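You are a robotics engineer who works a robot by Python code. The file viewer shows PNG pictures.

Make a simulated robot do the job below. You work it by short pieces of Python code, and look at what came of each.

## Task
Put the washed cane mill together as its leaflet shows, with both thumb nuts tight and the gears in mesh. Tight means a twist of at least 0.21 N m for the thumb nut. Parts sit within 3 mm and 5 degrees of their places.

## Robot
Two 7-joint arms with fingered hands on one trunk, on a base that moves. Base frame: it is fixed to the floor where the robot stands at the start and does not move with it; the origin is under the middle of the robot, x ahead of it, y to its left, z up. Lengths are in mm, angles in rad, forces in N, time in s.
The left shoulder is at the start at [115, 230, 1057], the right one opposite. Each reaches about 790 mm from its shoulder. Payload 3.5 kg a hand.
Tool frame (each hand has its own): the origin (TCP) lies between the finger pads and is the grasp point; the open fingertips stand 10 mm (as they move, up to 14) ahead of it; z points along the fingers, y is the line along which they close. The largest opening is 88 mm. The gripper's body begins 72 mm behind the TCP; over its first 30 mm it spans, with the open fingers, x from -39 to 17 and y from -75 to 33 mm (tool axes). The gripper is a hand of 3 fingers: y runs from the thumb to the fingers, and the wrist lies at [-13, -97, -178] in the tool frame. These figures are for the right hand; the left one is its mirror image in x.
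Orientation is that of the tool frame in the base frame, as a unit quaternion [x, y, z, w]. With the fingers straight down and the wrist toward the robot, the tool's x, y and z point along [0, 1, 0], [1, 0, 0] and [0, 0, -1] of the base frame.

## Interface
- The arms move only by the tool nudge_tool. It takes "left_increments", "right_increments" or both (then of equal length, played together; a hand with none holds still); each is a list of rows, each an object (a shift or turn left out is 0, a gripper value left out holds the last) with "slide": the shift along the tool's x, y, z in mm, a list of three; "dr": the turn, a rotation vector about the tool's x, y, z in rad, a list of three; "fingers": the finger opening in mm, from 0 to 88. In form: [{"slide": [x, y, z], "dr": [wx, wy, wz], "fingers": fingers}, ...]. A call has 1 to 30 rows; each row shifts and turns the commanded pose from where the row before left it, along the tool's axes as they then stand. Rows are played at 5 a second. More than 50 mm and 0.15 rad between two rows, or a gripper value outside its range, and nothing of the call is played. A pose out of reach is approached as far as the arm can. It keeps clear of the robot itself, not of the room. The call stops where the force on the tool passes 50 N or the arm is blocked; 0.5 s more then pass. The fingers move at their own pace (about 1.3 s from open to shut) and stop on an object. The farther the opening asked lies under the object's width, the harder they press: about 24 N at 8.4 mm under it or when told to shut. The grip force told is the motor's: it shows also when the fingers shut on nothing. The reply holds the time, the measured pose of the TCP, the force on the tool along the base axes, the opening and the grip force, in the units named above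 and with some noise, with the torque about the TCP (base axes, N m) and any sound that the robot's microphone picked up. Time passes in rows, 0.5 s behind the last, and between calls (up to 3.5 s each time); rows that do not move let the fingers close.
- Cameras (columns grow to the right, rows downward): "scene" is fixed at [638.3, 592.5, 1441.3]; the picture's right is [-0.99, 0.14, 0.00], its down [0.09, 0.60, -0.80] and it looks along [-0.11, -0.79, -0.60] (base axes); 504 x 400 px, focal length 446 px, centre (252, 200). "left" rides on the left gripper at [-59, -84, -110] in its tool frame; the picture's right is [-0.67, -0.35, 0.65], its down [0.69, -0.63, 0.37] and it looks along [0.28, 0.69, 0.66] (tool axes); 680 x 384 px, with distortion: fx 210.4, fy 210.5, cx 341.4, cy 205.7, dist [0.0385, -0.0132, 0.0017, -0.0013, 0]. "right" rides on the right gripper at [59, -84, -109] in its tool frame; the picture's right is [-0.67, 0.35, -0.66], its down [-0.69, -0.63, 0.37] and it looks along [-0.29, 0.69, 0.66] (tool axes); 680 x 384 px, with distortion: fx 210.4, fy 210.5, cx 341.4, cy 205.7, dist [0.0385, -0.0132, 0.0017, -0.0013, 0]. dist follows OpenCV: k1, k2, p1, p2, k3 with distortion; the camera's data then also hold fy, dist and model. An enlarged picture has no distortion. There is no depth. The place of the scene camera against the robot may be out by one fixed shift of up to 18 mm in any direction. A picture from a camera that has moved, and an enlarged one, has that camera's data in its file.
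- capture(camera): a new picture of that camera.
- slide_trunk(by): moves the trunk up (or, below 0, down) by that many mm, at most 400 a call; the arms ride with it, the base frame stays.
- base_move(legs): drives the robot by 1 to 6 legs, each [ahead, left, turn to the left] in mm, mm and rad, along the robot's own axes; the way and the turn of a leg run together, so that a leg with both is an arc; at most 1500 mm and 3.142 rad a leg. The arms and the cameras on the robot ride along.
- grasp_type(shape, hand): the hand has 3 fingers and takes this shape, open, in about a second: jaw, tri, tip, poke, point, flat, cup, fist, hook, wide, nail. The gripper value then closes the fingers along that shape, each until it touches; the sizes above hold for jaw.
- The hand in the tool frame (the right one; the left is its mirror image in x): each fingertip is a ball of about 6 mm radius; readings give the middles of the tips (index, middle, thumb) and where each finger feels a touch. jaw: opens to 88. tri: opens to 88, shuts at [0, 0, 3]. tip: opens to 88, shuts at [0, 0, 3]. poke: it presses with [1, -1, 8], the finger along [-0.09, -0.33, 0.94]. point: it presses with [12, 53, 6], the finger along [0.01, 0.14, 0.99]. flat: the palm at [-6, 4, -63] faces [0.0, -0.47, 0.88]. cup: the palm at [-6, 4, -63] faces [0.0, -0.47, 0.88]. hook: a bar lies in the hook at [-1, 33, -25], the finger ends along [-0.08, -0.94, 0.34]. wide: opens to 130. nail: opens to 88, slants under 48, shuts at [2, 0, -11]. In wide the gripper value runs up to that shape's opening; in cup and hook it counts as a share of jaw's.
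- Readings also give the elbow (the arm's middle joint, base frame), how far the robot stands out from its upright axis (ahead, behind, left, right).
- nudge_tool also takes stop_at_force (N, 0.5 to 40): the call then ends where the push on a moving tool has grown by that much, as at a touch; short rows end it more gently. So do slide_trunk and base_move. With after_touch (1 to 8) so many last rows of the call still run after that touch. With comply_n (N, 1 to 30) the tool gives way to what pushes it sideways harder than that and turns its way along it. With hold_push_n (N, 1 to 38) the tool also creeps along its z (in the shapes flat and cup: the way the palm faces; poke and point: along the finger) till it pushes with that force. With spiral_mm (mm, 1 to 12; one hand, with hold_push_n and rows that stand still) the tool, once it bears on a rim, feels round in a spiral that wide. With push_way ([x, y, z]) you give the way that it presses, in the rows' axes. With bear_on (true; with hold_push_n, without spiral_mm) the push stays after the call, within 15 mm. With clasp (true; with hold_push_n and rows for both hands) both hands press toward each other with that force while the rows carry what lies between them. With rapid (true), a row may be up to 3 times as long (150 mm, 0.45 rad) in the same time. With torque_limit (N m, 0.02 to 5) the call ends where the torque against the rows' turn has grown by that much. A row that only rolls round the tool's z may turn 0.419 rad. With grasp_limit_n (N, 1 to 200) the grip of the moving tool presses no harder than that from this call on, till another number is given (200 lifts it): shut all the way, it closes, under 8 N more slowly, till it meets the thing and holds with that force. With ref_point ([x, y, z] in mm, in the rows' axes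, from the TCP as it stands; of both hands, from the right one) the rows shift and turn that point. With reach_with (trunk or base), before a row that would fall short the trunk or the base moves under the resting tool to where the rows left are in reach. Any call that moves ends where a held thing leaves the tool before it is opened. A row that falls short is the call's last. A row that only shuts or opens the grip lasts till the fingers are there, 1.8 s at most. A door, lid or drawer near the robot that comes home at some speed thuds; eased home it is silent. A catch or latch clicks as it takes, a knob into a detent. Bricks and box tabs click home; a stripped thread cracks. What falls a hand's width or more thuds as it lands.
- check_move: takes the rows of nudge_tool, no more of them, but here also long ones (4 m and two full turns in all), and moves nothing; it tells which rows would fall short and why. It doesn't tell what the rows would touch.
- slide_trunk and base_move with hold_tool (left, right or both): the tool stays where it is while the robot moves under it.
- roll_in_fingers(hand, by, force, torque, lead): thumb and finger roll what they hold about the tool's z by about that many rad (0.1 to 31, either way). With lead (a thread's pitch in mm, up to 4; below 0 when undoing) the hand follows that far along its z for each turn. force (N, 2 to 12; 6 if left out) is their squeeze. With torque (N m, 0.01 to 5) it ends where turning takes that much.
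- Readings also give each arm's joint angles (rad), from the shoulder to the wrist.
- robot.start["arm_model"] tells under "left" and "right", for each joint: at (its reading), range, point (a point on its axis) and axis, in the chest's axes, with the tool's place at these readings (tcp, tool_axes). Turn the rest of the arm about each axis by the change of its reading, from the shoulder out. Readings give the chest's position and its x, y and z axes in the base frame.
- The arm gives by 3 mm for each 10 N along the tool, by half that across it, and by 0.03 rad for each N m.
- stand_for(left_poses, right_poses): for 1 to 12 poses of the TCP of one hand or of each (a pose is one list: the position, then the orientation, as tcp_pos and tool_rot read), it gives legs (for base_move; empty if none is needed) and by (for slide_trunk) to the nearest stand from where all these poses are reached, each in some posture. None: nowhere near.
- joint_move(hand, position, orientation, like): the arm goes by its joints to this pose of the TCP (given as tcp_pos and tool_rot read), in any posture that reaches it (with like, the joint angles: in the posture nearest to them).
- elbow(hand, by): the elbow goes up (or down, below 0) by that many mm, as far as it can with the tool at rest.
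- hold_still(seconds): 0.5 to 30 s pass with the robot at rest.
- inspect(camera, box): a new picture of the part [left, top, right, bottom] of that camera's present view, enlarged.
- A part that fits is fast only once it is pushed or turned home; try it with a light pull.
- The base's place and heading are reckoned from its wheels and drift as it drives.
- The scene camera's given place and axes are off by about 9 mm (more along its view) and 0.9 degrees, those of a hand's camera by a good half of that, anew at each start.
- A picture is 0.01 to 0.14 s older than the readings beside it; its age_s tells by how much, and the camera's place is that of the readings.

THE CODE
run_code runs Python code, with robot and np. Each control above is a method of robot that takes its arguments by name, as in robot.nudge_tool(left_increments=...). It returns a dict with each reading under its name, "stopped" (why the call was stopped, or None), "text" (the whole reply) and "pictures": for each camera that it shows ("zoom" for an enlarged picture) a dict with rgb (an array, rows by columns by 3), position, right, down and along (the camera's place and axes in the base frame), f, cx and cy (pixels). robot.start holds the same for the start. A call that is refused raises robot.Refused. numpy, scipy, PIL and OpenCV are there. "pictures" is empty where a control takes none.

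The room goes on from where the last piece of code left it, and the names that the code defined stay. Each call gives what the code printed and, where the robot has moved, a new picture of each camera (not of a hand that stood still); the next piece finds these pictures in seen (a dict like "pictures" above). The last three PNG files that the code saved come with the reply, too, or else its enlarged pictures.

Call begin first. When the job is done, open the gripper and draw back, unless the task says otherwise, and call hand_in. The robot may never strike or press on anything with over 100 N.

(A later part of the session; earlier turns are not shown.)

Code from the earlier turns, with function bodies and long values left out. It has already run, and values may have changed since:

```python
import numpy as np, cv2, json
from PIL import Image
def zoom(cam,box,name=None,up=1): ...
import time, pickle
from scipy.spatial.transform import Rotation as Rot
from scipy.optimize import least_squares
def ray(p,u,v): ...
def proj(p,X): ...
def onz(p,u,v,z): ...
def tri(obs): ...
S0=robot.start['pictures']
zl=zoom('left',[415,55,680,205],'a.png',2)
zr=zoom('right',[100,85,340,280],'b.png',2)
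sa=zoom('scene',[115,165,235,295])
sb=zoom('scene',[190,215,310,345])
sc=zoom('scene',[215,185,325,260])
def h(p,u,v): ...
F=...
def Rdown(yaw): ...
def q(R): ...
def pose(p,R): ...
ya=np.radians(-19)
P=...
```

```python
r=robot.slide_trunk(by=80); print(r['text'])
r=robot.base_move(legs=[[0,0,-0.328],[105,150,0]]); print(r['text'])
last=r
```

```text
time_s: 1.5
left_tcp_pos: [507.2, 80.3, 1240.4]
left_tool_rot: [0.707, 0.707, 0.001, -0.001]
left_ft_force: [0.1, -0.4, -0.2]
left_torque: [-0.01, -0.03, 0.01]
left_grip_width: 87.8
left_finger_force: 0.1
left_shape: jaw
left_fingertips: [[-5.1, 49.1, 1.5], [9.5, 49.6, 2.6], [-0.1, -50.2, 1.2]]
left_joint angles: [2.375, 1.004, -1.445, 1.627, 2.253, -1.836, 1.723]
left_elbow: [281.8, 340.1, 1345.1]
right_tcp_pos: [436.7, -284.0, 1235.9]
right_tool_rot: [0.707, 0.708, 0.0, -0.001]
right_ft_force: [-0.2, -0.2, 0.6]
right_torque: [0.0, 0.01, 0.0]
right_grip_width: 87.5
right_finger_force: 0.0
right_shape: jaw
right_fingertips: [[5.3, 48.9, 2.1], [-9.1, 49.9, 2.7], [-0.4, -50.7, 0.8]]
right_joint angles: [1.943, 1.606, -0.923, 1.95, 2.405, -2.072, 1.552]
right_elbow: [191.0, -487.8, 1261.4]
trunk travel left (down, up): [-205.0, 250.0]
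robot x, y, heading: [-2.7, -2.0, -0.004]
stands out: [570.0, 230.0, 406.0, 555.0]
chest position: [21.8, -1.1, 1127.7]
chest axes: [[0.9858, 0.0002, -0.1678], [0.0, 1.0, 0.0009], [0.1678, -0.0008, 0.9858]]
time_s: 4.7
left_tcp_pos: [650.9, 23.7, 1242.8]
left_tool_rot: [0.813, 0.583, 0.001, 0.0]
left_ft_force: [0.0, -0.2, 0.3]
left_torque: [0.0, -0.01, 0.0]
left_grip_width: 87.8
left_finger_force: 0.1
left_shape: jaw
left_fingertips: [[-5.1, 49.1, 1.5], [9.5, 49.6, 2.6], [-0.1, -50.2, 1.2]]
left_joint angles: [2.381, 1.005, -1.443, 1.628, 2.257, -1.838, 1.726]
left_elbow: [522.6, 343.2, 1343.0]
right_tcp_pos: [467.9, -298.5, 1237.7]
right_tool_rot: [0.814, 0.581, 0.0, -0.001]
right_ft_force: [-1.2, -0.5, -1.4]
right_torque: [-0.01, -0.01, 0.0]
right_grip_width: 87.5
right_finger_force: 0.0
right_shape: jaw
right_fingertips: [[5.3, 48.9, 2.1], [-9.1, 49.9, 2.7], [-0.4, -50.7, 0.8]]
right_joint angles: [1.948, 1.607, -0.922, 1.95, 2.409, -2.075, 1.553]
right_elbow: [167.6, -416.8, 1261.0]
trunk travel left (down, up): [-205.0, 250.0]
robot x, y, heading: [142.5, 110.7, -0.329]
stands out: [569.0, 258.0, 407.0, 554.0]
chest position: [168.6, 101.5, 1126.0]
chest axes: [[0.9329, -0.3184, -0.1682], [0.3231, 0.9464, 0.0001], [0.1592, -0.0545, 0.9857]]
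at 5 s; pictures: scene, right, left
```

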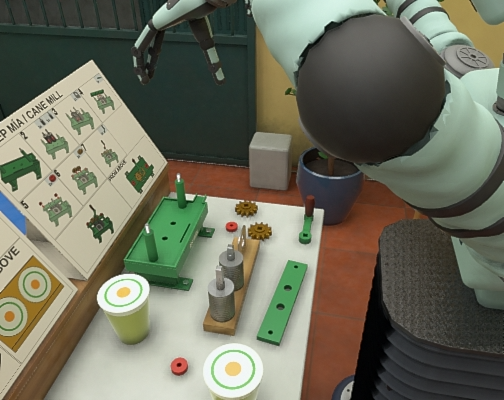

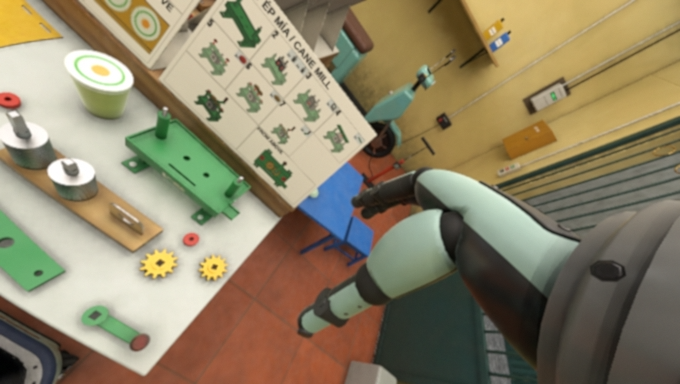

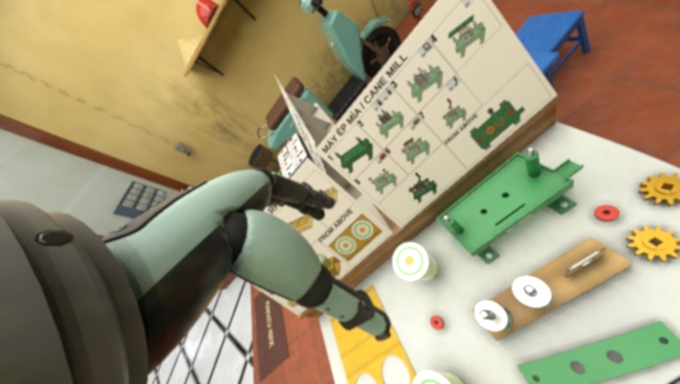

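```python
print({k:v for k,v in last.items() if k not in('text','pictures')})
TH=-0.328
U=np.array([np.cos(TH),np.sin(TH),0]);V=np.array([-np.sin(TH),np.cos(TH),0]);Z=np.array([0,0,1.])
def uvz(u,v,z): return u*U+v*V+z*Z
def touv(p): p=np.array(p); return np.array([p@U,p@V,p[2]])
def Rd(deg=0): return Rdown(TH+np.radians(deg))
st=dict(last)
def upd(r):
    global last
    last=r
    for k,v in r.items():
        if k not in('pictures',): st[k]=v
    return r
def cur(hd): return np.array(st[hd+'_tcp_pos'],float),Rot.from_quat(st[hd+'_tool_rot']).as_matrix()
def rows_between(p0,R0,p1,R1,step=30,astep=0.12,nmin=1):
    p0=np.array(p0,float);p1=np.array(p1,float)
    rv=Rot.from_matrix(R0.T@R1).as_rotvec()
    n=max(nmin,int(np.ceil(np.linalg.norm(p1-p0)/step)),int(np.ceil(np.linalg.norm(rv)/astep)))
    out=[]
    for i in range(n):
        Ri=R0@Rot.from_rotvec(rv*i/n).as_matrix()
        out.append({'slide':[float(x) for x in Ri.T@(p1-p0)/n],'dr':[float(x) for x in rv/n]})
    return out
def brief(hd,r=None):
    r=r or last
    p,R=cur(hd)
    yaw=np.degrees(np.arctan2(R[1,1],R[0,1])-TH)
    tilt=np.degrees([R[:,2]@U,R[:,2]@V])
    print(f"t={r['time_s']} {hd} uvz={touv(p).round(1)} yaw={yaw:.1f} tilt={tilt.round(1)} F={touv(st[hd+'_ft_force']).round(1)} T={touv(st[hd+'_torque']).round(2)} w={st[hd+'_grip_width']} ff={st[hd+'_finger_force']} stop={r['stopped']}")
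STD=set('time_s left_tcp_pos left_tool_rot left_ft_force left_torque left_grip_width left_finger_force left_shape left_fingertips left_elbow right_tcp_pos right_tool_rot right_ft_force right_torque right_grip_width right_finger_force right_shape right_fingertips right_elbow'.split())|{'left_joint angles','right_joint angles','trunk travel left (down, up)','robot x, y, heading','stands out','chest position','chest axes'}
def extra(r):
    for l in r['text'].split('\n'):
        if l.split(':')[0] not in STD: print('   >',l)
def nudge(hd,rows,quiet=False,**kw):
    r=upd(robot.nudge_tool(**{hd+'_increments':rows},**kw))
    if not quiet: brief(hd,r)
    extra(r)
    return r
def go(hd,p,R=None,step=30,astep=0.12,fingers=None,quiet=False,nmin=1,**kw):
    p0,R0=cur(hd)
    if R is None: R=R0
    rows=rows_between(p0,R0,p,R,step,astep,nmin)
    if fingers is not None: rows[0]['fingers']=fingers
    for i in range(0,len(rows),30):
        r=nudge(hd,rows[i:i+30],quiet=quiet,**kw)
        if r['stopped']: break
    return r
def chk(hd,wps):
    p0,R0=cur(hd); rows=[]
    for p,R in wps:
        rows+=rows_between(p0,R0,p,R,1000,3); p0,R0=p,R
    print(robot.check_move(**{hd+'_increments':rows})['text'])
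brief('right');brief('left')
for nm,p in dict(studL=(751,178,910),studR=(751,-7,910),rollL=(587,247,820),bar=(468,180,757),nut2=(635,370,757),gearB=(612,-107,757),crank=(445,-15,760),over=(751,85,1020)).items():
    print(nm); chk('right',[(uvz(p[0],p[1],1050),Rd(0)),(uvz(*p),Rd(0))])
```

```text
{'stopped': None, 'time_s': 4.7, 'left_tcp_pos': [650.9, 23.7, 1242.8], 'left_tool_rot': [0.813, 0.583, 0.001, 0.0], 'left_ft_force': [0.0, -0.2, 0.3], 'left_torque': [0.0, -0.01, 0.0], 'left_grip_width': 87.8, 'left_finger_force': 0.1, 'left_shape': 'jaw', 'left_fingertips': [[-5.1, 49.1, 1.5], [9.5, 49.6, 2.6], [-0.1, -50.2, 1.2]], 'left_joint angles': [2.381, 1.005, -1.443, 1.628, 2.257, -1.838, 1.726], 'left_elbow': [522.6, 343.2, 1343.0], 'right_tcp_pos': [467.9, -298.5, 1237.7], 'right_tool_rot': [0.814, 0.581, 0.0, -0.001], 'right_ft_force': [-1.2, -0.5, -1.4], 'right_torque': [-0.01, -0.01, 0.0], 'right_grip_width': 87.5, 'right_finger_force': 0.0, 'right_shape': 'jaw', 'right_fingertips': [[5.3, 48.9, 2.1], [-9.1, 49.9, 2.7], [-0.4, -50.7, 0.8]], 'right_joint angles': [1.948, 1.607, -0.922, 1.95, 2.409, -2.075, 1.553], 'right_elbow': [167.6, -416.8, 1261.0], 'trunk travel left (down, up)': [-205.0, 250.0], 'robot x, y, heading': [142.5, 110.7, -0.329], 'stands out': [569.0, 258.0, 407.0, 554.0], 'chest position': [168.6, 101.5, 1126.0], 'chest axes': [[0.9329, -0.3184, -0.1682], [0.3231, 0.9464, 0.0001], [0.1592, -0.0545, 0.9857]]}
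t=4.7 right uvz=[ 539.1 -131.9 1237.7] yaw=-0.2 tilt=[-0.1  0.1] F=[-1.  -0.9 -1.4] T=[-0.01 -0.01  0.  ] w=87.5 ff=0.0 stop=None
t=4.7 left uvz=[ 608.6  232.1 1242.8] yaw=0.1 tilt=[0.1 0.1] F=[ 0.1 -0.2  0.3] T=[ 0.   -0.01  0.  ] w=87.8 ff=0.1 stop=None
studL
every row is in reach
right fingertips at the last pose, as now bent (base frame): [[815.0, -83.0, 910.0], [812.0, -97.0, 909.0], [720.0, -56.0, 911.0]]
studR
every row is in reach
right fingertips at the last pose, as now bent (base frame): [[756.0, -258.0, 910.0], [752.0, -272.0, 909.0], [661.0, -231.0, 911.0]]
rollL
every row is in reach
right fingertips at the last pose, as now bent (base frame): [[682.0, 35.0, 819.0], [679.0, 21.0, 818.0], [587.0, 62.0, 820.0]]
bar
every row is in reach
right fingertips at the last pose, as now bent (base frame): [[548.0, 9.0, 756.0], [545.0, -4.0, 755.0], [453.0, 36.0, 757.0]]
nut2
right hand would fall short: row 1, 2 (row 1: the arm would meet the other arm; short by 162.0 mm and 0.0 rad; the last pose is in reach with the trunk moved by -100.0 mm; with reach_with the robot looks for a place from which the rows are in reach)
right fingertips at the last pose, as now bent (base frame): [[767.0, 136.0, 756.0], [764.0, 122.0, 755.0], [672.0, 163.0, 757.0]]
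gearB
every row is in reach
right fingertips at the last pose, as now bent (base frame): [[593.0, -309.0, 757.0], [589.0, -322.0, 756.0], [497.0, -282.0, 757.0]]
crank
right hand would fall short: row 1, 2 (row 1: joint 4 at its end (1 is at the shoulder); short by 68.0 mm and 0.0 rad; another posture of the arm reaches the last pose; with reach_with the robot looks for a place from which the rows are in reach)
right fingertips at the last pose, as now bent (base frame): [[464.0, -168.0, 759.0], [460.0, -182.0, 758.0], [368.0, -141.0, 760.0]]
over
every row is in reach
right fingertips at the last pose, as now bent (base frame): [[785.0, -171.0, 1020.0], [782.0, -185.0, 1019.0], [690.0, -144.0, 1021.0]]
at 5 s; pictures: scene
```

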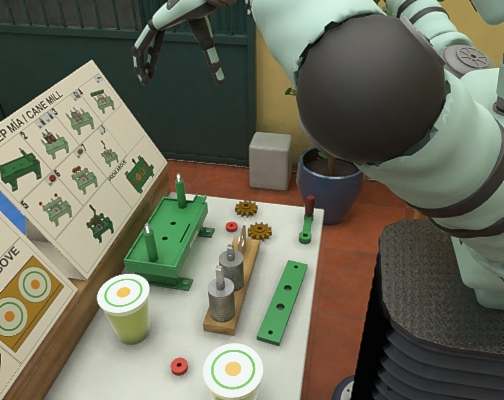

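```python
chk('left',[(uvz(580,430,1130),Rd(0))])
go('left',uvz(580,430,1130),Rd(0))
print(st['left_elbow'],st['left_joint angles'])
go('right',uvz(620,20,1060),Rd(0))
print(st['right_elbow'],st['right_joint angles'])
t=time.time(); r=robot.capture(camera='right'); print(time.time()-t, r['text'], r.keys())
t=time.time(); p=zoom('right',[200,100,400,200]); print(time.time()-t)
print({k:v for k,v in p.items() if k!='rgb'}); print({k:v for k,v in r['pictures']['right'].items() if k!='rgb'})
```

```text
every row is in reach
left fingertips at the last pose, as now bent (base frame): [[731.0, 200.0, 1129.0], [737.0, 213.0, 1128.0], [639.0, 237.0, 1130.0]]
t=7.5 left uvz=[ 577.   432.6 1132. ] yaw=0.1 tilt=[0.2 0. ] F=[ 0.  -0.6 -0.2] T=[-0.01  0.02  0.02] w=87.8 ff=0.1 stop=None
   > left joints allow a turn about the tool's z of: [1.396, -1.745]
[475.3, 524.2, 1258.7] [2.023, 1.677, -1.391, 2.103, 2.018, -1.552, 1.375]
t=10.4 right uvz=[ 621.8   22.3 1060.3] yaw=-0.2 tilt=[-0.1  0.1] F=[0.6 0.4 0.1] T=[ 0.   -0.01 -0.03] w=87.5 ff=0.0 stop=None
   > right joints allow a turn about the tool's z of: [1.571, -2.094]
[317.3, -381.3, 1203.3] [1.714, 1.101, -1.124, 2.016, 1.784, -1.824, 1.878]
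1.4441053867340088 taken dict_keys(['stopped', 'text', 'taken', 'pictures'])
0.8340849876403809
{'position': array([ 533.7,  -96.3, 1170.4]), 'right': array([ 0.113, -0.745,  0.657]), 'down': array([-0.818, -0.446, -0.364]), 'along': array([ 0.564, -0.496, -0.66 ]), 'f': 723.7, 'cx': 478.5, 'cy': 382.6, 'age_s': 0.038}
{'position': array([ 533.7,  -96.3, 1170.4]), 'right': array([ 0.113, -0.745,  0.657]), 'down': array([-0.818, -0.446, -0.364]), 'along': array([ 0.564, -0.496, -0.66 ]), 'f': 210.4, 'cx': 341.4, 'cy': 205.7, 'fy': 210.5, 'dist': array([ 0.038, -0.013,  0.002, -0.001,  0.   ]), 'model': 'radial', 'age_s': 0.038}
at 10 s; pictures: scene, right, left, 040_zoom.png
```

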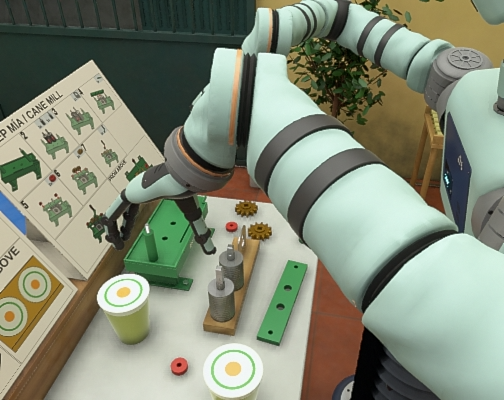

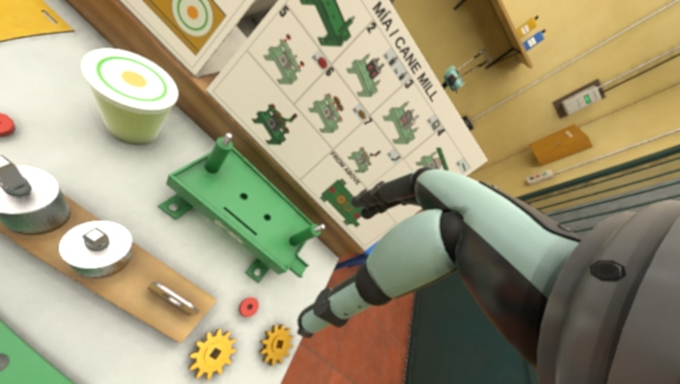

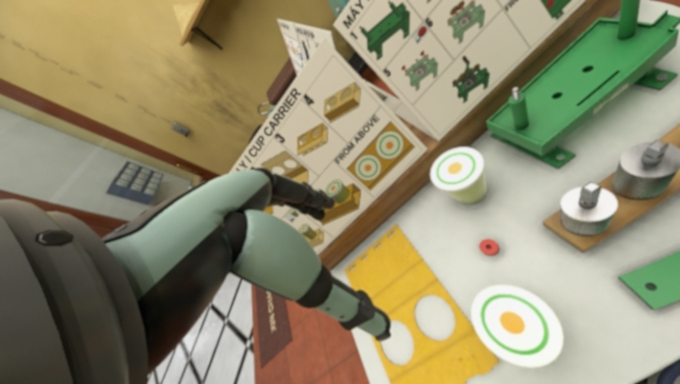

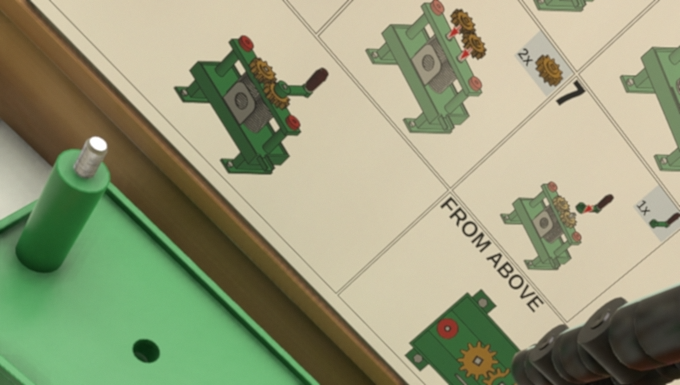

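```python
print(last['pictures'].keys())
# nominal mounts
MNT={}
for hd in('right','left'):
    Ts=[]
    for rd,pc in((robot.start,robot.start['pictures'][hd]),(st,seen[hd])):
        Rt=Rot.from_quat(rd[hd+'_tool_rot']).as_matrix(); pt=np.array(rd[hd+'_tcp_pos'])
        Rc=np.stack([pc['right'],pc['down'],pc['along']],1)
        Ts.append((Rt.T@(pc['position']-pt),Rot.from_matrix(Rt.T@Rc)))
        print(hd,Ts[-1][0],Ts[-1][1].as_rotvec())
    MNT[hd]=(np.mean([t[0] for t in Ts],0),Rot.concatenate([t[1] for t in Ts]).mean().as_matrix())
def camnow(hd):
    if hd=='scene': return {k:v for k,v in S0['scene'].items() if k!='rgb'}
    p,R=cur(hd); t,Rm=MNT[hd]; Rc=R@Rm
    d={k:v for k,v in S0[hd].items() if k!='rgb'}
    d.update(position=p+R@t,right=Rc[:,0],down=Rc[:,1],along=Rc[:,2]); return d
def zoomat(cam,X,rad,name=None,up=2):
    c=camnow(cam); X=np.array(X,float)
    W,H=(504,400) if cam=='scene' else (680,384)
    dz=(X-c['position'])@c['along']
    if dz<20: return None
    uv=proj(c,X)[0]
    if not(5<uv[0]<W-5 and 5<uv[1]<H-5): return None
    hh=max(rad*c['f']/dz,H/12.); hw=hh*W/H
    box=[max(0,uv[0]-hw),max(0,uv[1]-hh),min(W,uv[0]+hw),min(H,uv[1]+hh)]
    p=zoom(cam,[round(b) for b in box],name,up); p['cam']=cam
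    if cam!='scene': p['tcp']=cur(cam)
    return p
REG=dict(mill=(uvz(745,85,830),95),leaf=(uvz(880,85,940),110),gear=(uvz(600,-50,765),85),bar=(uvz(468,180,760),110),roll=(uvz(587,205,860),70))
CAL={'right':[],'left':[]}
def collect(hd,regs=None):
    upd(robot.hold_still(seconds=0.5))
    d={'tcp':cur(hd),'pics':[]}
    for k,(X,rad) in (regs or REG).items():
        p=zoomat(hd,X,rad)
        if p is not None: p['reg']=k; d['pics'].append(p)
    CAL[hd].append(d); brief(hd); print([p['reg'] for p in d['pics']])
def Rt(yaw,pitch=0,roll=0):
    # pitch>0: fingers lean forward (+u); roll>0: fingers lean left (+v)
    return Rot.from_rotvec(-V*np.radians(pitch)).as_matrix()@Rot.from_rotvec(U*np.radians(roll)).as_matrix()@Rd(yaw)
collect('right')
poses=[((600,60,1020),Rt(35)),((640,120,1040),Rt(60,0,10)),((680,40,1030),Rt(10,-20,15)),((600,-40,1000),Rt(20,15,20)),((640,110,1060),Rt(-30,0,0)),((560,100,1000),Rt(0,10,-10))]
chk('right',[(uvz(*p),R) for p,R in poses])
```

```text
dict_keys([])
right [  57.956  -84.456 -110.299] [-0.725  0.817  2.283]
right [  58.346  -85.849 -109.893] [-0.73   0.818  2.279]
left [ -57.443  -84.057 -110.863] [-0.725 -0.82  -2.284]
left [ -57.602  -85.673 -108.794] [-0.727 -0.819 -2.283]
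t=10.9 right uvz=[ 621.7   22.4 1060.3] yaw=-0.2 tilt=[-0.1  0.1] F=[-0.3  0.3  0.5] T=[-0.03  0.01  0.02] w=87.5 ff=0.1 stop=None
['mill', 'leaf', 'gear', 'roll']
every row is in reach
right fingertips at the last pose, as now bent (base frame): [[607.0, -99.0, 1007.0], [603.0, -112.0, 1008.0], [513.0, -72.0, 991.0]]
at 11 s; pictures: scene, 044_zoom.png, 045_zoom.png, 046_zoom.png
```

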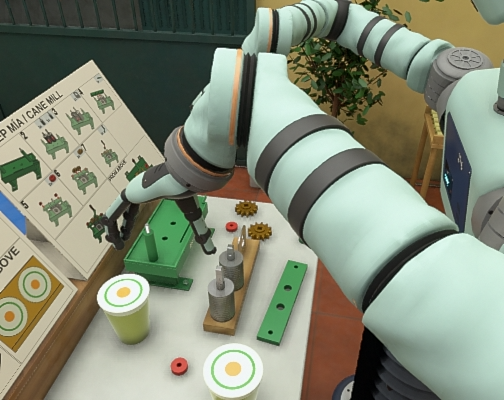

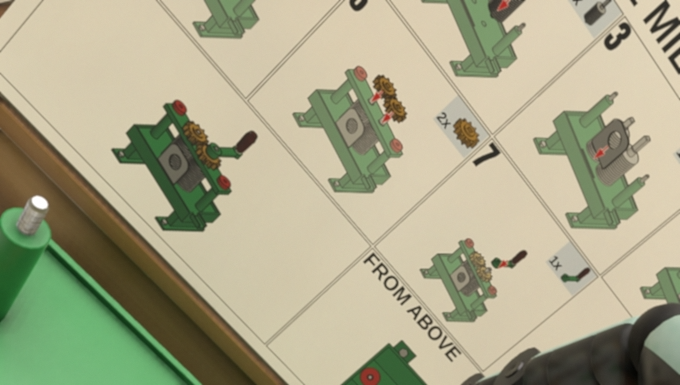

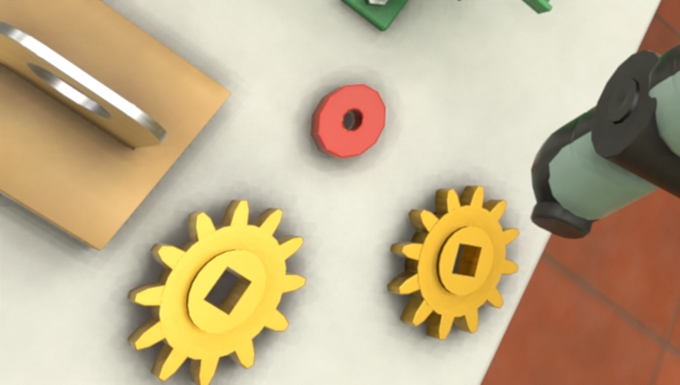

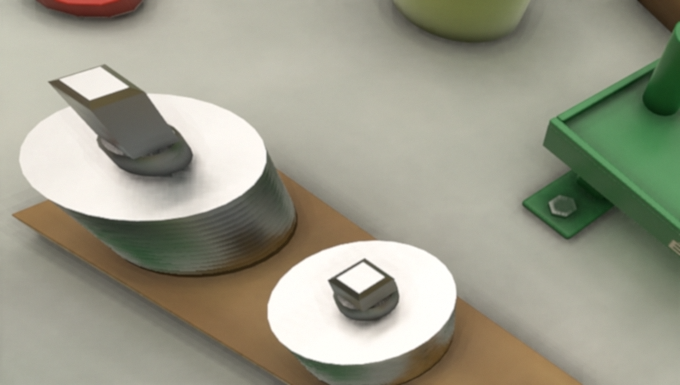

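```python
for p,R in poses:
    r=go('right',uvz(*p),R,quiet=True)
    if r['stopped']: break
    collect('right')
for d in CAL['right']:
    pc=d['pics'][0]; pt,Rt_=d['tcp']; Rc=np.stack([pc['right'],pc['down'],pc['along']],1)
    print(Rt_.T@(pc['position']-pt),Rot.from_matrix(Rt_.T@Rc).as_rotvec())
ims=[[p['rgb'] for p in d['pics'] if p['reg']=='mill'] for d in CAL['right']]
ims=[i[0] for i in ims if i]
def grid(ims,nc=2,name='a.png'):
    h=max(i.shape[0] for i in ims);w=max(i.shape[1] for i in ims);nr=-(-len(ims)//nc)
    G=np.zeros((h*nr,w*nc,3),np.uint8)
    for k,i in enumerate(ims): G[k//nc*h:k//nc*h+i.shape[0],k%nc*w:k%nc*w+i.shape[1]]=i
    Image.fromarray(G).save(name)
grid(ims)
```

```text
> right joints allow a turn about the tool's z of: [2.094, -1.745]
t=13.0 right uvz=[ 598.1   55.9 1019.4] yaw=34.9 tilt=[ 0.1 -0.3] F=[-0.1  0.2  0. ] T=[-0.    0.01  0.02] w=87.5 ff=0.1 stop=None
['mill', 'leaf', 'gear', 'bar', 'roll']
   > right joints allow a turn about the tool's z of: [2.443, -1.396]
t=14.8 right uvz=[ 640.4  122.4 1041.7] yaw=60.1 tilt=[ 0.1 10.1] F=[ 0.2 -0.5 -0.6] T=[ 0.05 -0.    0.01] w=87.5 ff=0.0 stop=None
['mill', 'leaf', 'bar', 'roll']
   > right joints allow a turn about the tool's z of: [1.571, -1.571]
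t=17.5 right uvz=[ 680.    39.7 1032. ] yaw=10.1 tilt=[-19.   14.9] F=[ 0.9 -0.  -0.8] T=[ 0.03  0.   -0.02] w=87.5 ff=0.1 stop=None
['mill', 'leaf', 'gear', 'bar', 'roll']
   > right joints allow a turn about the tool's z of: [1.222, -0.175]
t=20.2 right uvz=[599.1 -40.6 999.6] yaw=19.9 tilt=[14.  19.7] F=[ 0.4 -0.2 -0.7] T=[0.02 0.01 0.  ] w=87.8 ff=0.1 stop=None
['mill', 'leaf', 'roll']
   > right joints allow a turn about the tool's z of: [0.873, -2.793]
t=23.2 right uvz=[ 637.6  112.7 1058.6] yaw=-29.6 tilt=[ 0.2 -0.3] F=[-1.2 -0.6 -0.8] T=[ 0.02 -0.02 -0.01] w=87.8 ff=0.1 stop=None
['mill', 'leaf', 'gear', 'roll']
   > right joints allow a turn about the tool's z of: [0.349, -2.793]
t=25.1 right uvz=[562.1  99.3 999.8] yaw=-0.3 tilt=[ 9.7 -9.7] F=[ 0.9 -0.4  0. ] T=[ 0.01 -0.04 -0.01] w=87.8 ff=0.0 stop=None
['mill', 'leaf', 'gear', 'roll']
[  58.219  -85.911 -109.893] [-0.73   0.819  2.279]
[  60.317  -84.291 -111.473] [-0.725  0.822  2.279]
[  59.351  -85.478 -110.588] [-0.726  0.815  2.284]
[  58.714  -85.185 -107.88 ] [-0.725  0.816  2.282]
[  59.612  -84.807 -109.126] [-0.725  0.819  2.282]
[  59.54   -83.78  -110.099] [-0.73   0.817  2.284]
[  58.028  -84.428 -109.749] [-0.728  0.82   2.285]
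at 25 s; pictures: scene, right, a.png
```

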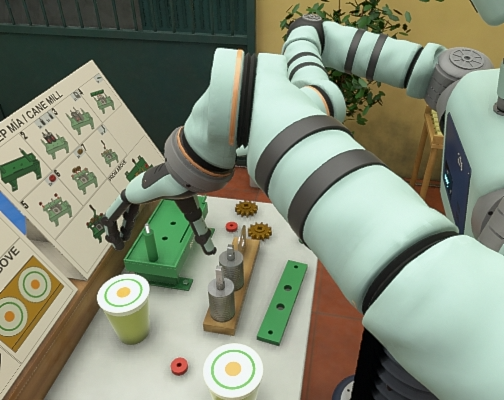

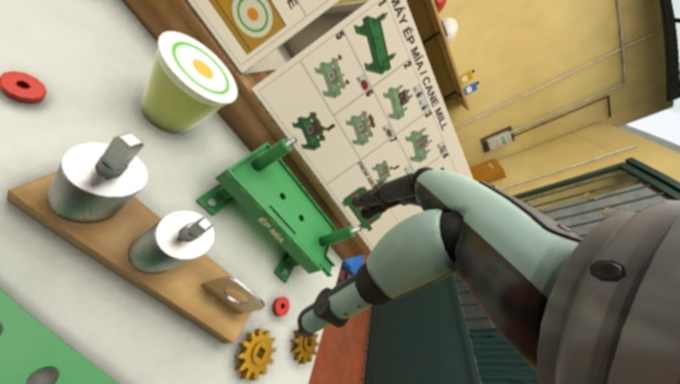

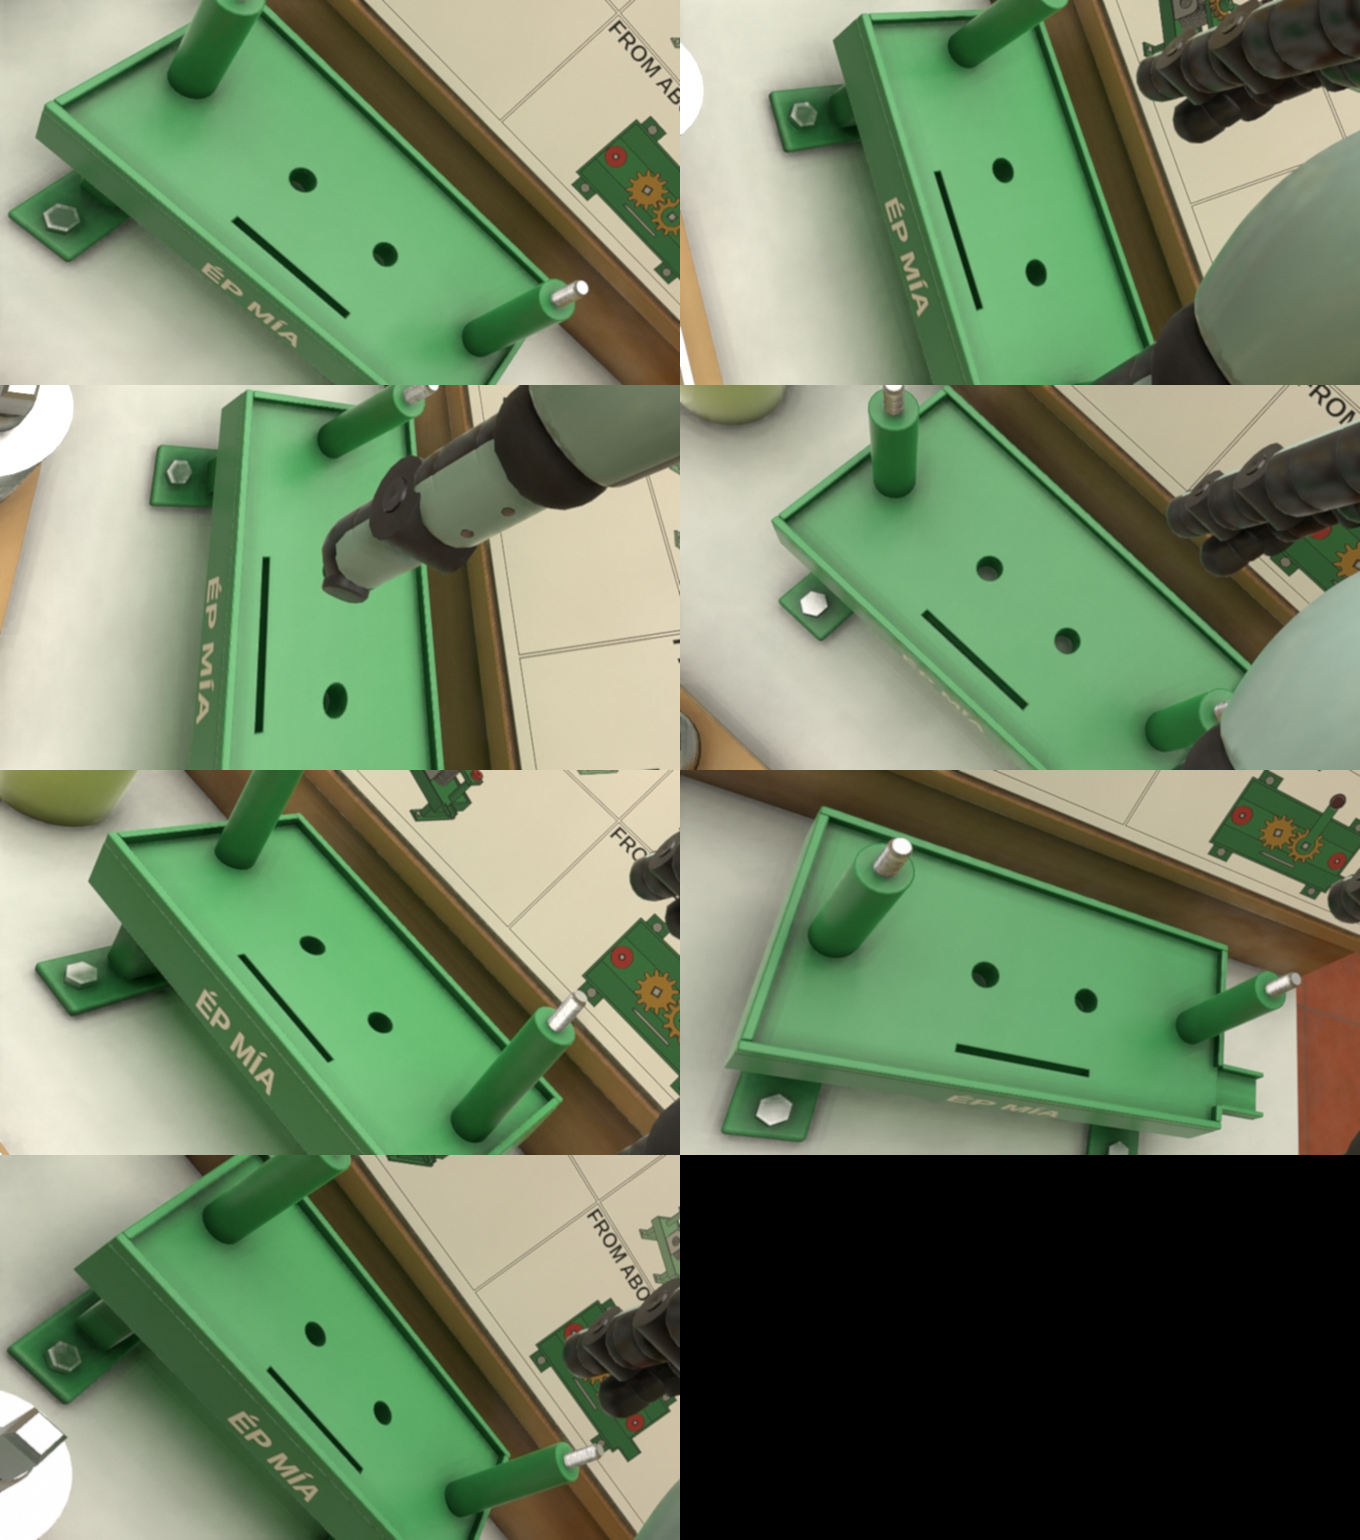

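```python
man={0:dict(holeL=(303,180),holeR=(385,254),slotL=(235,219),slotR=(348,316),boltL=(61,217),studR=(582,288)),
1:dict(holeL=(1003,170),holeR=(1036,272),slotL=(938,171),slotR=(979,309),boltL=(803,114)),
2:dict(holeR=(335,700),slotL=(266,557),slotR=(259,732),boltL=(178,471)),
3:dict(holeL=(989,568),holeR=(1067,641),slotL=(924,613),slotR=(1025,707),boltL=(813,604)),
4:dict(holeL=(312,945),holeR=(380,1022),slotL=(241,955),slotR=(331,1060),boltL=(81,971),studR=(580,996)),
5:dict(holeL=(985,974),holeR=(1086,1000),slotL=(956,1048),slotR=(1089,1073),boltL=(773,1109),studL=(902,847),studR=(1296,979)),
6:dict(holeL=(315,1333),holeR=(382,1412),slotL=(269,1368),slotR=(361,1471),boltL=(63,1356))}
OBS=[]  # (hand, view, name, xn, yn, sigma_rad)
for k,d in man.items():
    p=CAL['right'][k]['pics'][0]
    for n,(u,v) in d.items():
        if n=='studL': continue
        u-=680*(k%2); v-=385*(k//2)
        OBS.append(('right',k,n,(u-p['cx'])/p['f'],(v-p['cy'])/p['f'],0.8/p['f']))
def campose(pc): 
    Rc=np.stack([pc['right'],pc['down'],pc['along']],1); return np.array(pc['position'],float),Rot.from_matrix(Rc).as_matrix()
def basepose(hd,k,mode):
    d=CAL[hd][k]
    if mode=='pic': return campose(d['pics'][0])
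    p,R=d['tcp']; t,Rm=MNT[hd]; return p+R@t,R@Rm
from scipy.sparse import lil_matrix
def BA(OBS,mode,sp=0.3,sr=0.001,P0=None,verbose=True):
    names=sorted({o[2] for o in OBS}); views=sorted({(o[0],o[1]) for o in OBS}); hands=sorted({o[0] for o in OBS})
    B=[basepose(h_,k,mode) for h_,k in views]
    Bp=np.array([b[0] for b in B]);BR=np.array([b[1] for b in B])
    vi=np.array([views.index((o[0],o[1])) for o in OBS]); ni=np.array([names.index(o[2]) for o in OBS]); hi=np.array([hands.index(v[0]) for v in views])
    xy=np.array([o[3:5] for o in OBS]); sg=np.array([o[5] for o in OBS])
    X0=[]
    for j,n in enumerate(names):
        if P0 and n in P0: X0.append(P0[n]); continue
        A=np.zeros((3,3));b=np.zeros(3)
        for i in np.where(ni==j)[0]:
            d=BR[vi[i]]@np.r_[xy[i],1]; d/=np.linalg.norm(d); M=np.eye(3)-np.outer(d,d); A+=M;b+=M@Bp[vi[i]]
        X0.append(np.linalg.solve(A,b))
    nh,nv,nn=len(hands),len(views),len(names)
    def un(x): return x[:6*nh].reshape(nh,6),x[6*nh:6*nh+6*nv].reshape(nv,6),x[6*nh+6*nv:].reshape(nn,3)
    def cams(c,e):
        P=Bp+np.einsum('vij,vj->vi',BR,c[hi,:3])+e[:,:3]
        R=Rot.from_rotvec(e[:,3:]/1000).as_matrix()@BR@Rot.from_rotvec(c[hi,3:]/1000).as_matrix()
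        return P,R
    def f(x):
        c,e,X=un(x); P,R=cams(c,e)
        pc=np.einsum('oji,oj->oi',R[vi],X[ni]-P[vi])
        r=(pc[:,:2]/pc[:,2:]-xy)/sg[:,None]
        return np.r_[r.ravel(),(e[:,:3]/sp).ravel(),(e[:,3:]/1000/sr).ravel(),(c[:,:3]/5).ravel(),(c[:,3:]/10).ravel()]
    s=least_squares(f,np.r_[np.zeros(6*nh+6*nv),np.ravel(X0)],loss='soft_l1',f_scale=2)
    c,e,X=un(s.x); r=f(s.x)[:2*len(OBS)].reshape(-1,2)
    cov=np.linalg.inv(s.jac.T@s.jac); sd=np.sqrt(np.diag(cov))
    if verbose:
        print(mode,'cost',round(s.cost,1),'rms',np.sqrt((r**2).mean()).round(2),'n',len(OBS)); print(' corr',c,'sd',sd[:6*nh]); print(' view err rms',np.sqrt((e**2).mean(0)))
    P,R=cams(c,e)
    return dict(c=dict(zip(hands,c)),e=e,X=dict(zip(names,X)),r=r,cams={v:(P[i],R[i]) for i,v in enumerate(views)})
for mode in('pic','tcp'):
    s=BA(OBS,mode)
    for n,X in s['X'].items(): print('  ',n,touv(X))
```

```text
pic cost 13.3 rms 0.48 n 37
 corr [[-3.143 -2.998 -2.45  -2.939 -1.803 -1.693]] sd [1.533 1.731 1.301 4.442 3.516 3.565]
 view err rms [0.124 0.166 0.066 0.58  0.618 0.393]
   boltL [675.617 163.448 773.787]
   holeL [735.242 103.255 832.752]
   holeR [734.184  51.51  832.581]
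   slotL [698.568 109.944 832.947]
   slotR [697.453  45.818 832.527]
   studR [732.581 -12.64  921.753]
tcp cost 19.8 rms 0.48 n 37
 corr [[-4.892 -6.002 -3.631 -3.906 -1.864 -6.981]] sd [1.611 1.794 1.397 4.542 3.576 3.585]
 view err rms [0.177 0.207 0.14  0.843 1.101 0.535]
   boltL [676.895 165.488 769.668]
   holeL [737.687 104.995 829.296]
   holeR [736.87   52.561 829.279]
   slotL [700.386 111.677 829.722]
   slotR [699.513  46.699 829.481]
   studR [735.395 -11.741 920.231]
at 25 s; pictures: none, as the robot has not moved
```

```python
REG=dict(mill=(uvz(725,78,850),110),leaf=(uvz(870,90,950),120),gear=(uvz(590,-60,780),90),bar=(uvz(455,170,770),120),roll=(uvz(575,195,870),80),nut2=(uvz(625,360,775),60))
poses=[((520,200,1020),Rt(30,0,0)),((540,-60,950),Rt(40,-10,10)),((480,60,960),Rt(50,-15,0)),((700,130,1020),Rt(0,-10,-10))]
chk('right',[(uvz(*p),R) for p,R in poses])
lposes=[((580,380,1060),Rt(0,0,0)),((660,330,1040),Rt(-30,0,0)),((680,300,1030),Rt(20,-15,10)),((560,300,1030),Rt(-45,-10,-15)),((620,260,1040),Rt(-10,15,-15)),((690,400,1000),Rt(10,0,0))]
chk('left',[(uvz(*p),R) for p,R in lposes])
```

```text
every row is in reach
right fingertips at the last pose, as now bent (base frame): [[751.0, -114.0, 1009.0], [747.0, -128.0, 1010.0], [657.0, -87.0, 1028.0]]
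every row is in reach
left fingertips at the last pose, as now bent (base frame): [[829.0, 140.0, 999.0], [832.0, 154.0, 998.0], [732.0, 160.0, 1000.0]]
at 25 s; pictures: scene
```

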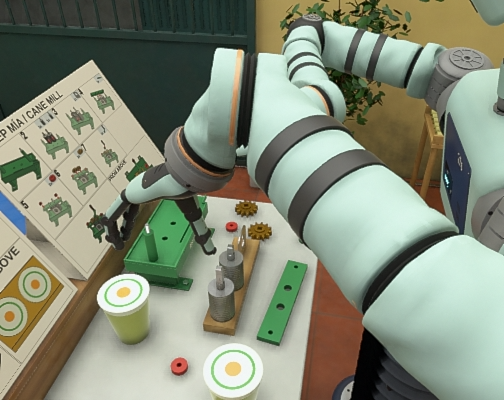

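```python
for p,R in poses:
    r=go('right',uvz(*p),R,quiet=True)
    if r['stopped']: break
    collect('right')
go('right',uvz(600,-100,1050),Rt(10),quiet=True); collect('right')
for p,R in lposes:
    r=go('left',uvz(*p),R,quiet=True)
    if r['stopped']: break
    collect('left')
go('left',uvz(580,430,1080),Rt(0),quiet=True); collect('left')
pickle.dump(CAL,open('cal.pkl','wb'))
grid([p['rgb'] for d in CAL['left'] for p in d['pics'] if p['reg']=='mill'])
```

```text
> right joints allow a turn about the tool's z of: [1.571, -2.094]
t=27.0 right uvz=[ 519.5  201.  1020.1] yaw=30.2 tilt=[-0.  -0.4] F=[ 0.6  0.  -0.3] T=[ 0.02 -0.03  0.  ] w=87.8 ff=0.0 stop=None
['mill', 'leaf', 'bar', 'roll', 'nut2']
   > right joints allow a turn about the tool's z of: [1.571, -1.222]
t=29.9 right uvz=[539.9 -62.1 948. ] yaw=39.1 tilt=[-9.6 10.2] F=[ 0.9 -0.1 -0.5] T=[-0.03  0.01  0.03] w=87.8 ff=0.1 stop=None
['mill', 'leaf', 'gear', 'bar', 'roll', 'nut2']
   > right joints allow a turn about the tool's z of: [2.269, -1.396]
t=32.4 right uvz=[479.8  60.8 962.6] yaw=51.2 tilt=[-14.9  -0. ] F=[0.3 0.  0.3] T=[ 0.01 -0.04  0.01] w=87.8 ff=0.1 stop=None
['mill', 'leaf', 'gear', 'bar', 'roll', 'nut2']
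   > right joints allow a turn about the tool's z of: [1.047, -1.571]
t=35.0 right uvz=[ 700.8  131.6 1017.9] yaw=-0.1 tilt=[-10.1 -10.3] F=[-0.4 -0.3 -0.5] T=[0.   0.   0.01] w=87.8 ff=0.0 stop=None
['mill', 'leaf', 'roll']
   > right joints allow a turn about the tool's z of: [1.222, -1.571]
t=37.7 right uvz=[ 598.4 -101.9 1048.2] yaw=9.9 tilt=[0.1 0.2] F=[-0.1 -0.1  0.3] T=[ 0.    0.   -0.01] w=87.8 ff=0.1 stop=None
['mill', 'leaf', 'gear', 'roll']
   > left joints allow a turn about the tool's z of: [1.745, -1.745]
t=39.4 left uvz=[ 581.3  377.  1059.3] yaw=0.1 tilt=[0.1 0.1] F=[ 0.2  0.4 -0.9] T=[-0.02  0.   -0.01] w=87.8 ff=0.1 stop=None
['mill', 'leaf', 'roll', 'nut2']
   > left joints allow a turn about the tool's z of: [1.396, -2.269]
t=41.3 left uvz=[ 661.7  330.7 1038.4] yaw=-30.0 tilt=[-0.2  0. ] F=[ 0.2 -0.2 -1.5] T=[-0.01 -0.   -0.01] w=87.8 ff=0.0 stop=None
['mill', 'leaf', 'gear', 'roll', 'nut2']
   > left joints allow a turn about the tool's z of: [2.094, -1.047]
t=44.4 left uvz=[ 681.5  299.5 1031.2] yaw=19.4 tilt=[-14.4  10.1] F=[-0.5  0.7 -0.2] T=[-0.03 -0.03  0.03] w=87.8 ff=0.0 stop=None
['roll', 'nut2']
   > left joints allow a turn about the tool's z of: [1.222, -2.269]
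t=48.3 left uvz=[ 558.3  299.2 1029.8] yaw=-42.7 tilt=[ -9.3 -15.3] F=[-0.4 -0.4 -0.1] T=[-0.04  0.01  0.02] w=87.8 ff=0.0 stop=None
['mill', 'leaf', 'gear', 'bar', 'roll', 'nut2']
   > left joints allow a turn about the tool's z of: [0.524, -0.873]
t=50.4 left uvz=[ 618.8  260.1 1039.8] yaw=-10.5 tilt=[ 14.2 -14.7] F=[0.4 0.9 0.7] T=[ 0.01  0.03 -0.03] w=87.8 ff=0.1 stop=None
['mill', 'leaf', 'roll']
   > left joints allow a turn about the tool's z of: [2.094, -1.745]
t=53.1 left uvz=[ 688.5  400.8 1000.8] yaw=10.2 tilt=[-0.3 -0.2] F=[-0.1 -0.7 -0.8] T=[0.02 0.02 0.01] w=87.8 ff=0.1 stop=None
['roll', 'nut2']
   > left joints allow a turn about the tool's z of: [1.571, -1.745]
t=55.1 left uvz=[ 581.   430.3 1079.5] yaw=-0.0 tilt=[-0.3  0. ] F=[ 0.1 -0.6  0.2] T=[-0.03 -0.01  0.  ] w=87.8 ff=0.1 stop=None
['mill', 'gear', 'roll', 'nut2']
at 55 s; pictures: scene, right, left, a.png
```

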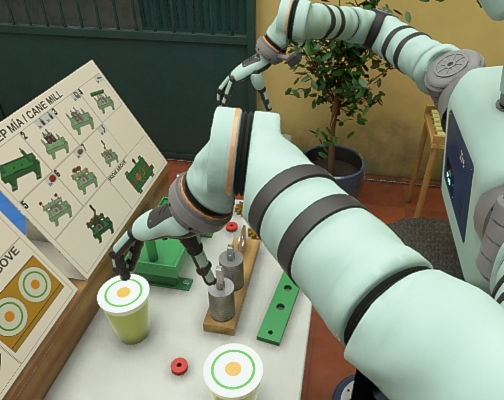

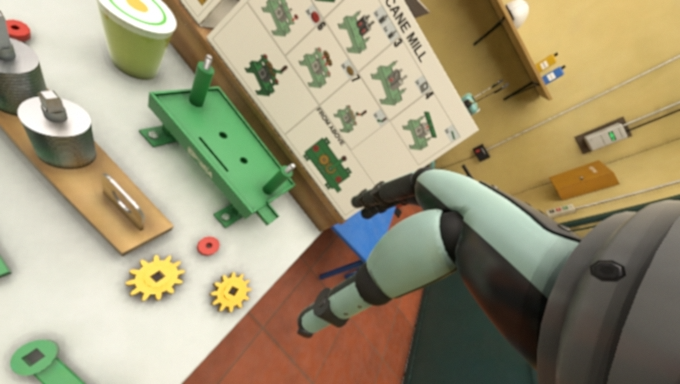

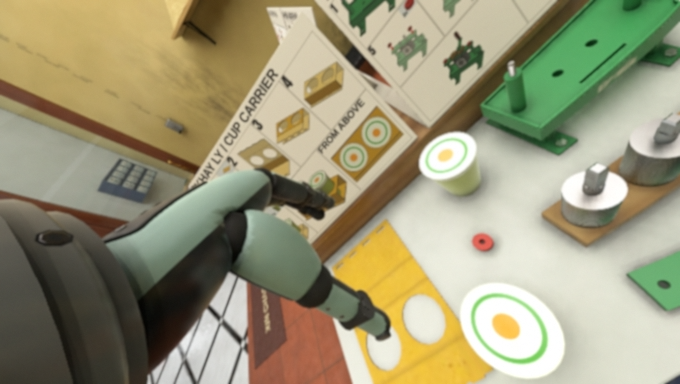

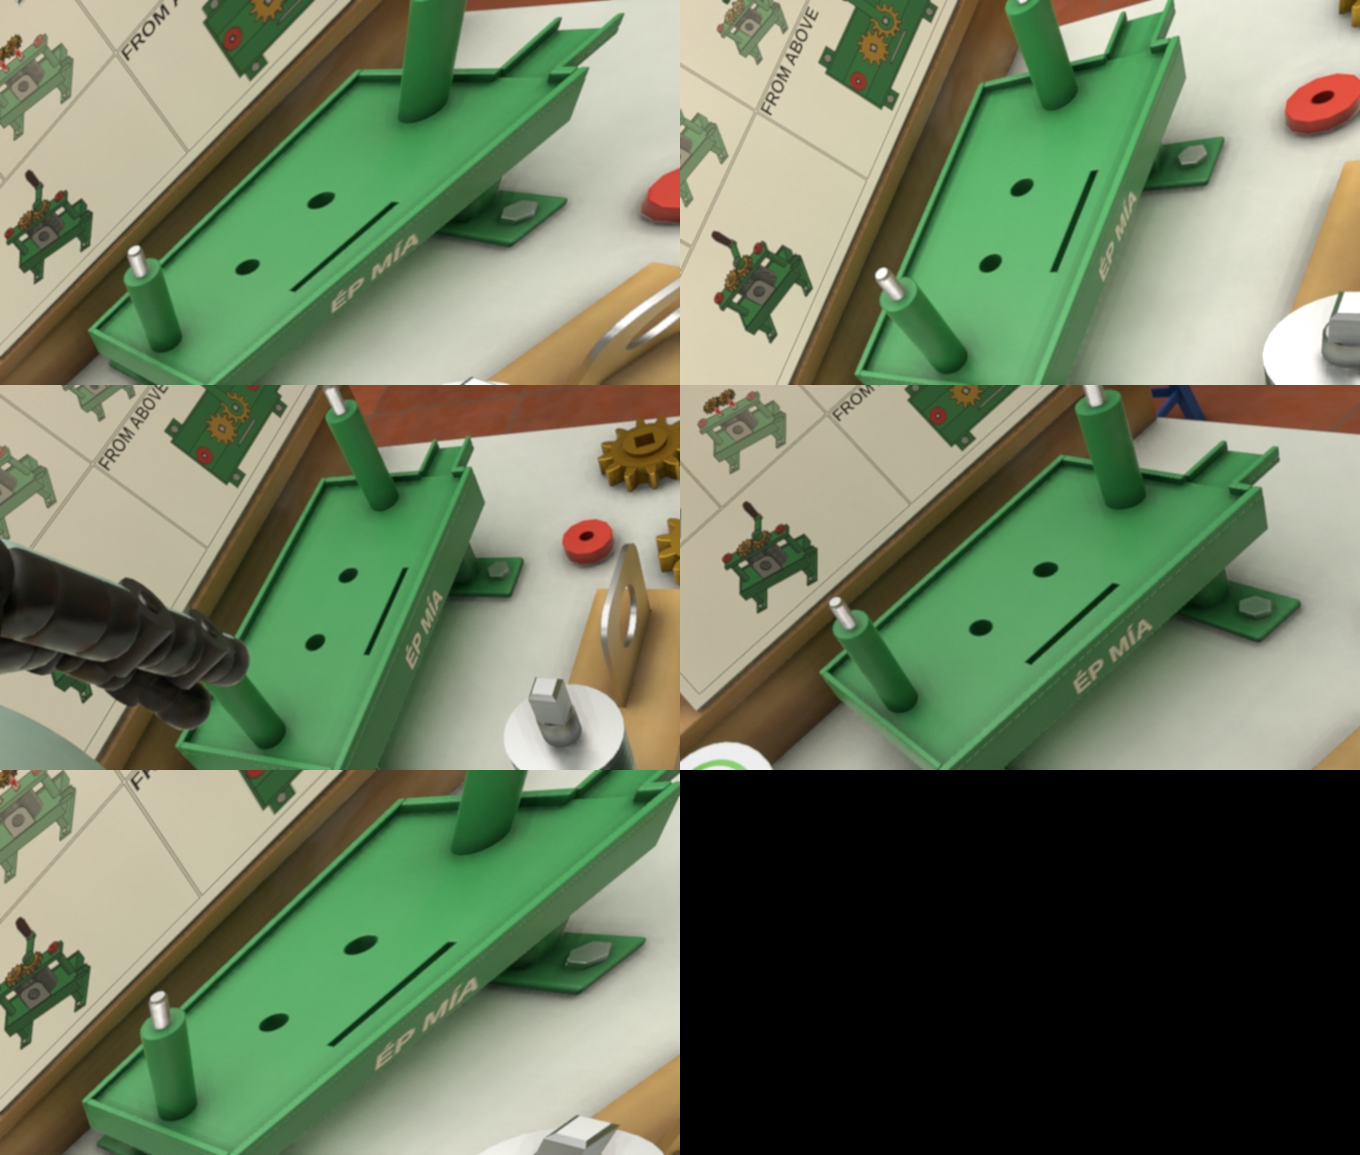

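```python
lv=[k for k,d in enumerate(CAL['left']) if any(p['reg']=='mill' for p in d['pics'])]
manl=[dict(holeL=(247,267),holeR=(321,200),slotL=(292,290),slotR=(395,203),boltR=(519,211),studL=(134,249)),
dict(holeL=(990,263),holeR=(1022,187),slotL=(1054,271),slotR=(1094,171),boltR=(1193,155),studL=(883,274)),
dict(holeL=(315,642),holeR=(348,575),slotL=(368,654),slotR=(405,569),boltR=(499,569)),
dict(holeL=(981,627),holeR=(1045,569),slotL=(1029,663),slotR=(1116,584),boltR=(1255,605),studL=(837,602)),
dict(holeL=(274,1022),holeR=(361,944),slotL=(331,1045),slotR=(452,943),boltR=(589,951),studL=(158,997))]
for j,(k,d) in enumerate(zip(lv,manl)):
    p=CAL['left'][k]['pics'][0]
    for n,(u,v) in d.items():
        u-=680*(j%2); v-=385*(j//2)
        OBS.append(('left',k,n,(u-p['cx'])/p['f'],(v-p['cy'])/p['f'],0.8/p['f']))
s=BA(OBS,'pic')
for n,X in s['X'].items(): print('  ',n,touv(X))
COR=dict(s['c'])
def fix(p,hd=None,pr=None):
    hd=hd or p.get('cam'); d=dict(p)
    if pr is None:
        P,R=campose(p); c=COR[hd]
        P=P+R@c[:3]; R=R@Rot.from_rotvec(c[3:]/1000).as_matrix()
    else: P,R=pr
    d.update(position=P,right=R[:,0],down=R[:,1],along=R[:,2]); return d
def rect(p,C,ax,ay,hw,hh,res):
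    xs=np.arange(-round(hw*res),round(hw*res)+1)/res; ys=np.arange(-round(hh*res),round(hh*res)+1)/res
    G=np.array(C)+xs[None,:,None]*ax+ys[:,None,None]*ay
    uv=proj(p,G.reshape(-1,3)).reshape(len(ys),len(xs),2).astype(np.float32)
    H,W=p['rgb'].shape[:2]
    ok=(uv[...,0]>0)&(uv[...,0]<W-1)&(uv[...,1]>0)&(uv[...,1]<H-1)&((G-p['position'])@p['along']>0)
    return cv2.remap(p['rgb'],uv[...,0],uv[...,1],cv2.INTER_CUBIC),ok
def top(p,u,v,z,hw,hh,res): # picture: right=-v, down=-u
    return rect(p,uvz(u,v,z),-V,-U,hw,hh,res)[0]
def pics(reg): return [(hd,k,p) for hd in CAL for k,d in enumerate(CAL[hd]) for p in d['pics'] if p['reg']==reg]
grid([top(fix(p),590,-60,780,100,70,2) for hd,k,p in pics('gear')],3,'a.png')
grid([top(fix(p),455,170,770,130,70,2) for hd,k,p in pics('bar')],2,'b.png')
LN=np.radians(30); LD=-(U*np.sin(LN)+Z*np.cos(LN))
grid([rect(fix(p),uvz(870,90,950),-V,LD,200,140,1)[0] for hd,k,p in pics('leaf')],4,'c.png')
```

```text
pic cost 27.2 rms 0.53 n 66
 corr [[-0.499 -4.132 -0.805  5.298  1.719  8.842]
 [-3.419 -2.824 -2.635 -2.231 -1.005 -1.541]] sd [1.509 1.831 1.157 3.762 3.296 2.614 1.47  1.685 1.099 4.169 3.357 2.995]
 view err rms [0.1   0.137 0.077 0.87  0.481 0.317]
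   boltL [675.685 163.544 773.799]
   boltR [671.684  -5.852 774.218]
   holeL [735.27  103.333 832.869]
   holeR [734.009  51.579 833.005]
   slotL [698.602 110.036 832.869]
   slotR [697.668  45.907 832.114]
   studL [737.451 166.547 921.337]
   studR [732.608 -12.597 921.722]
at 55 s; pictures: a.png, b.png, c.png
```

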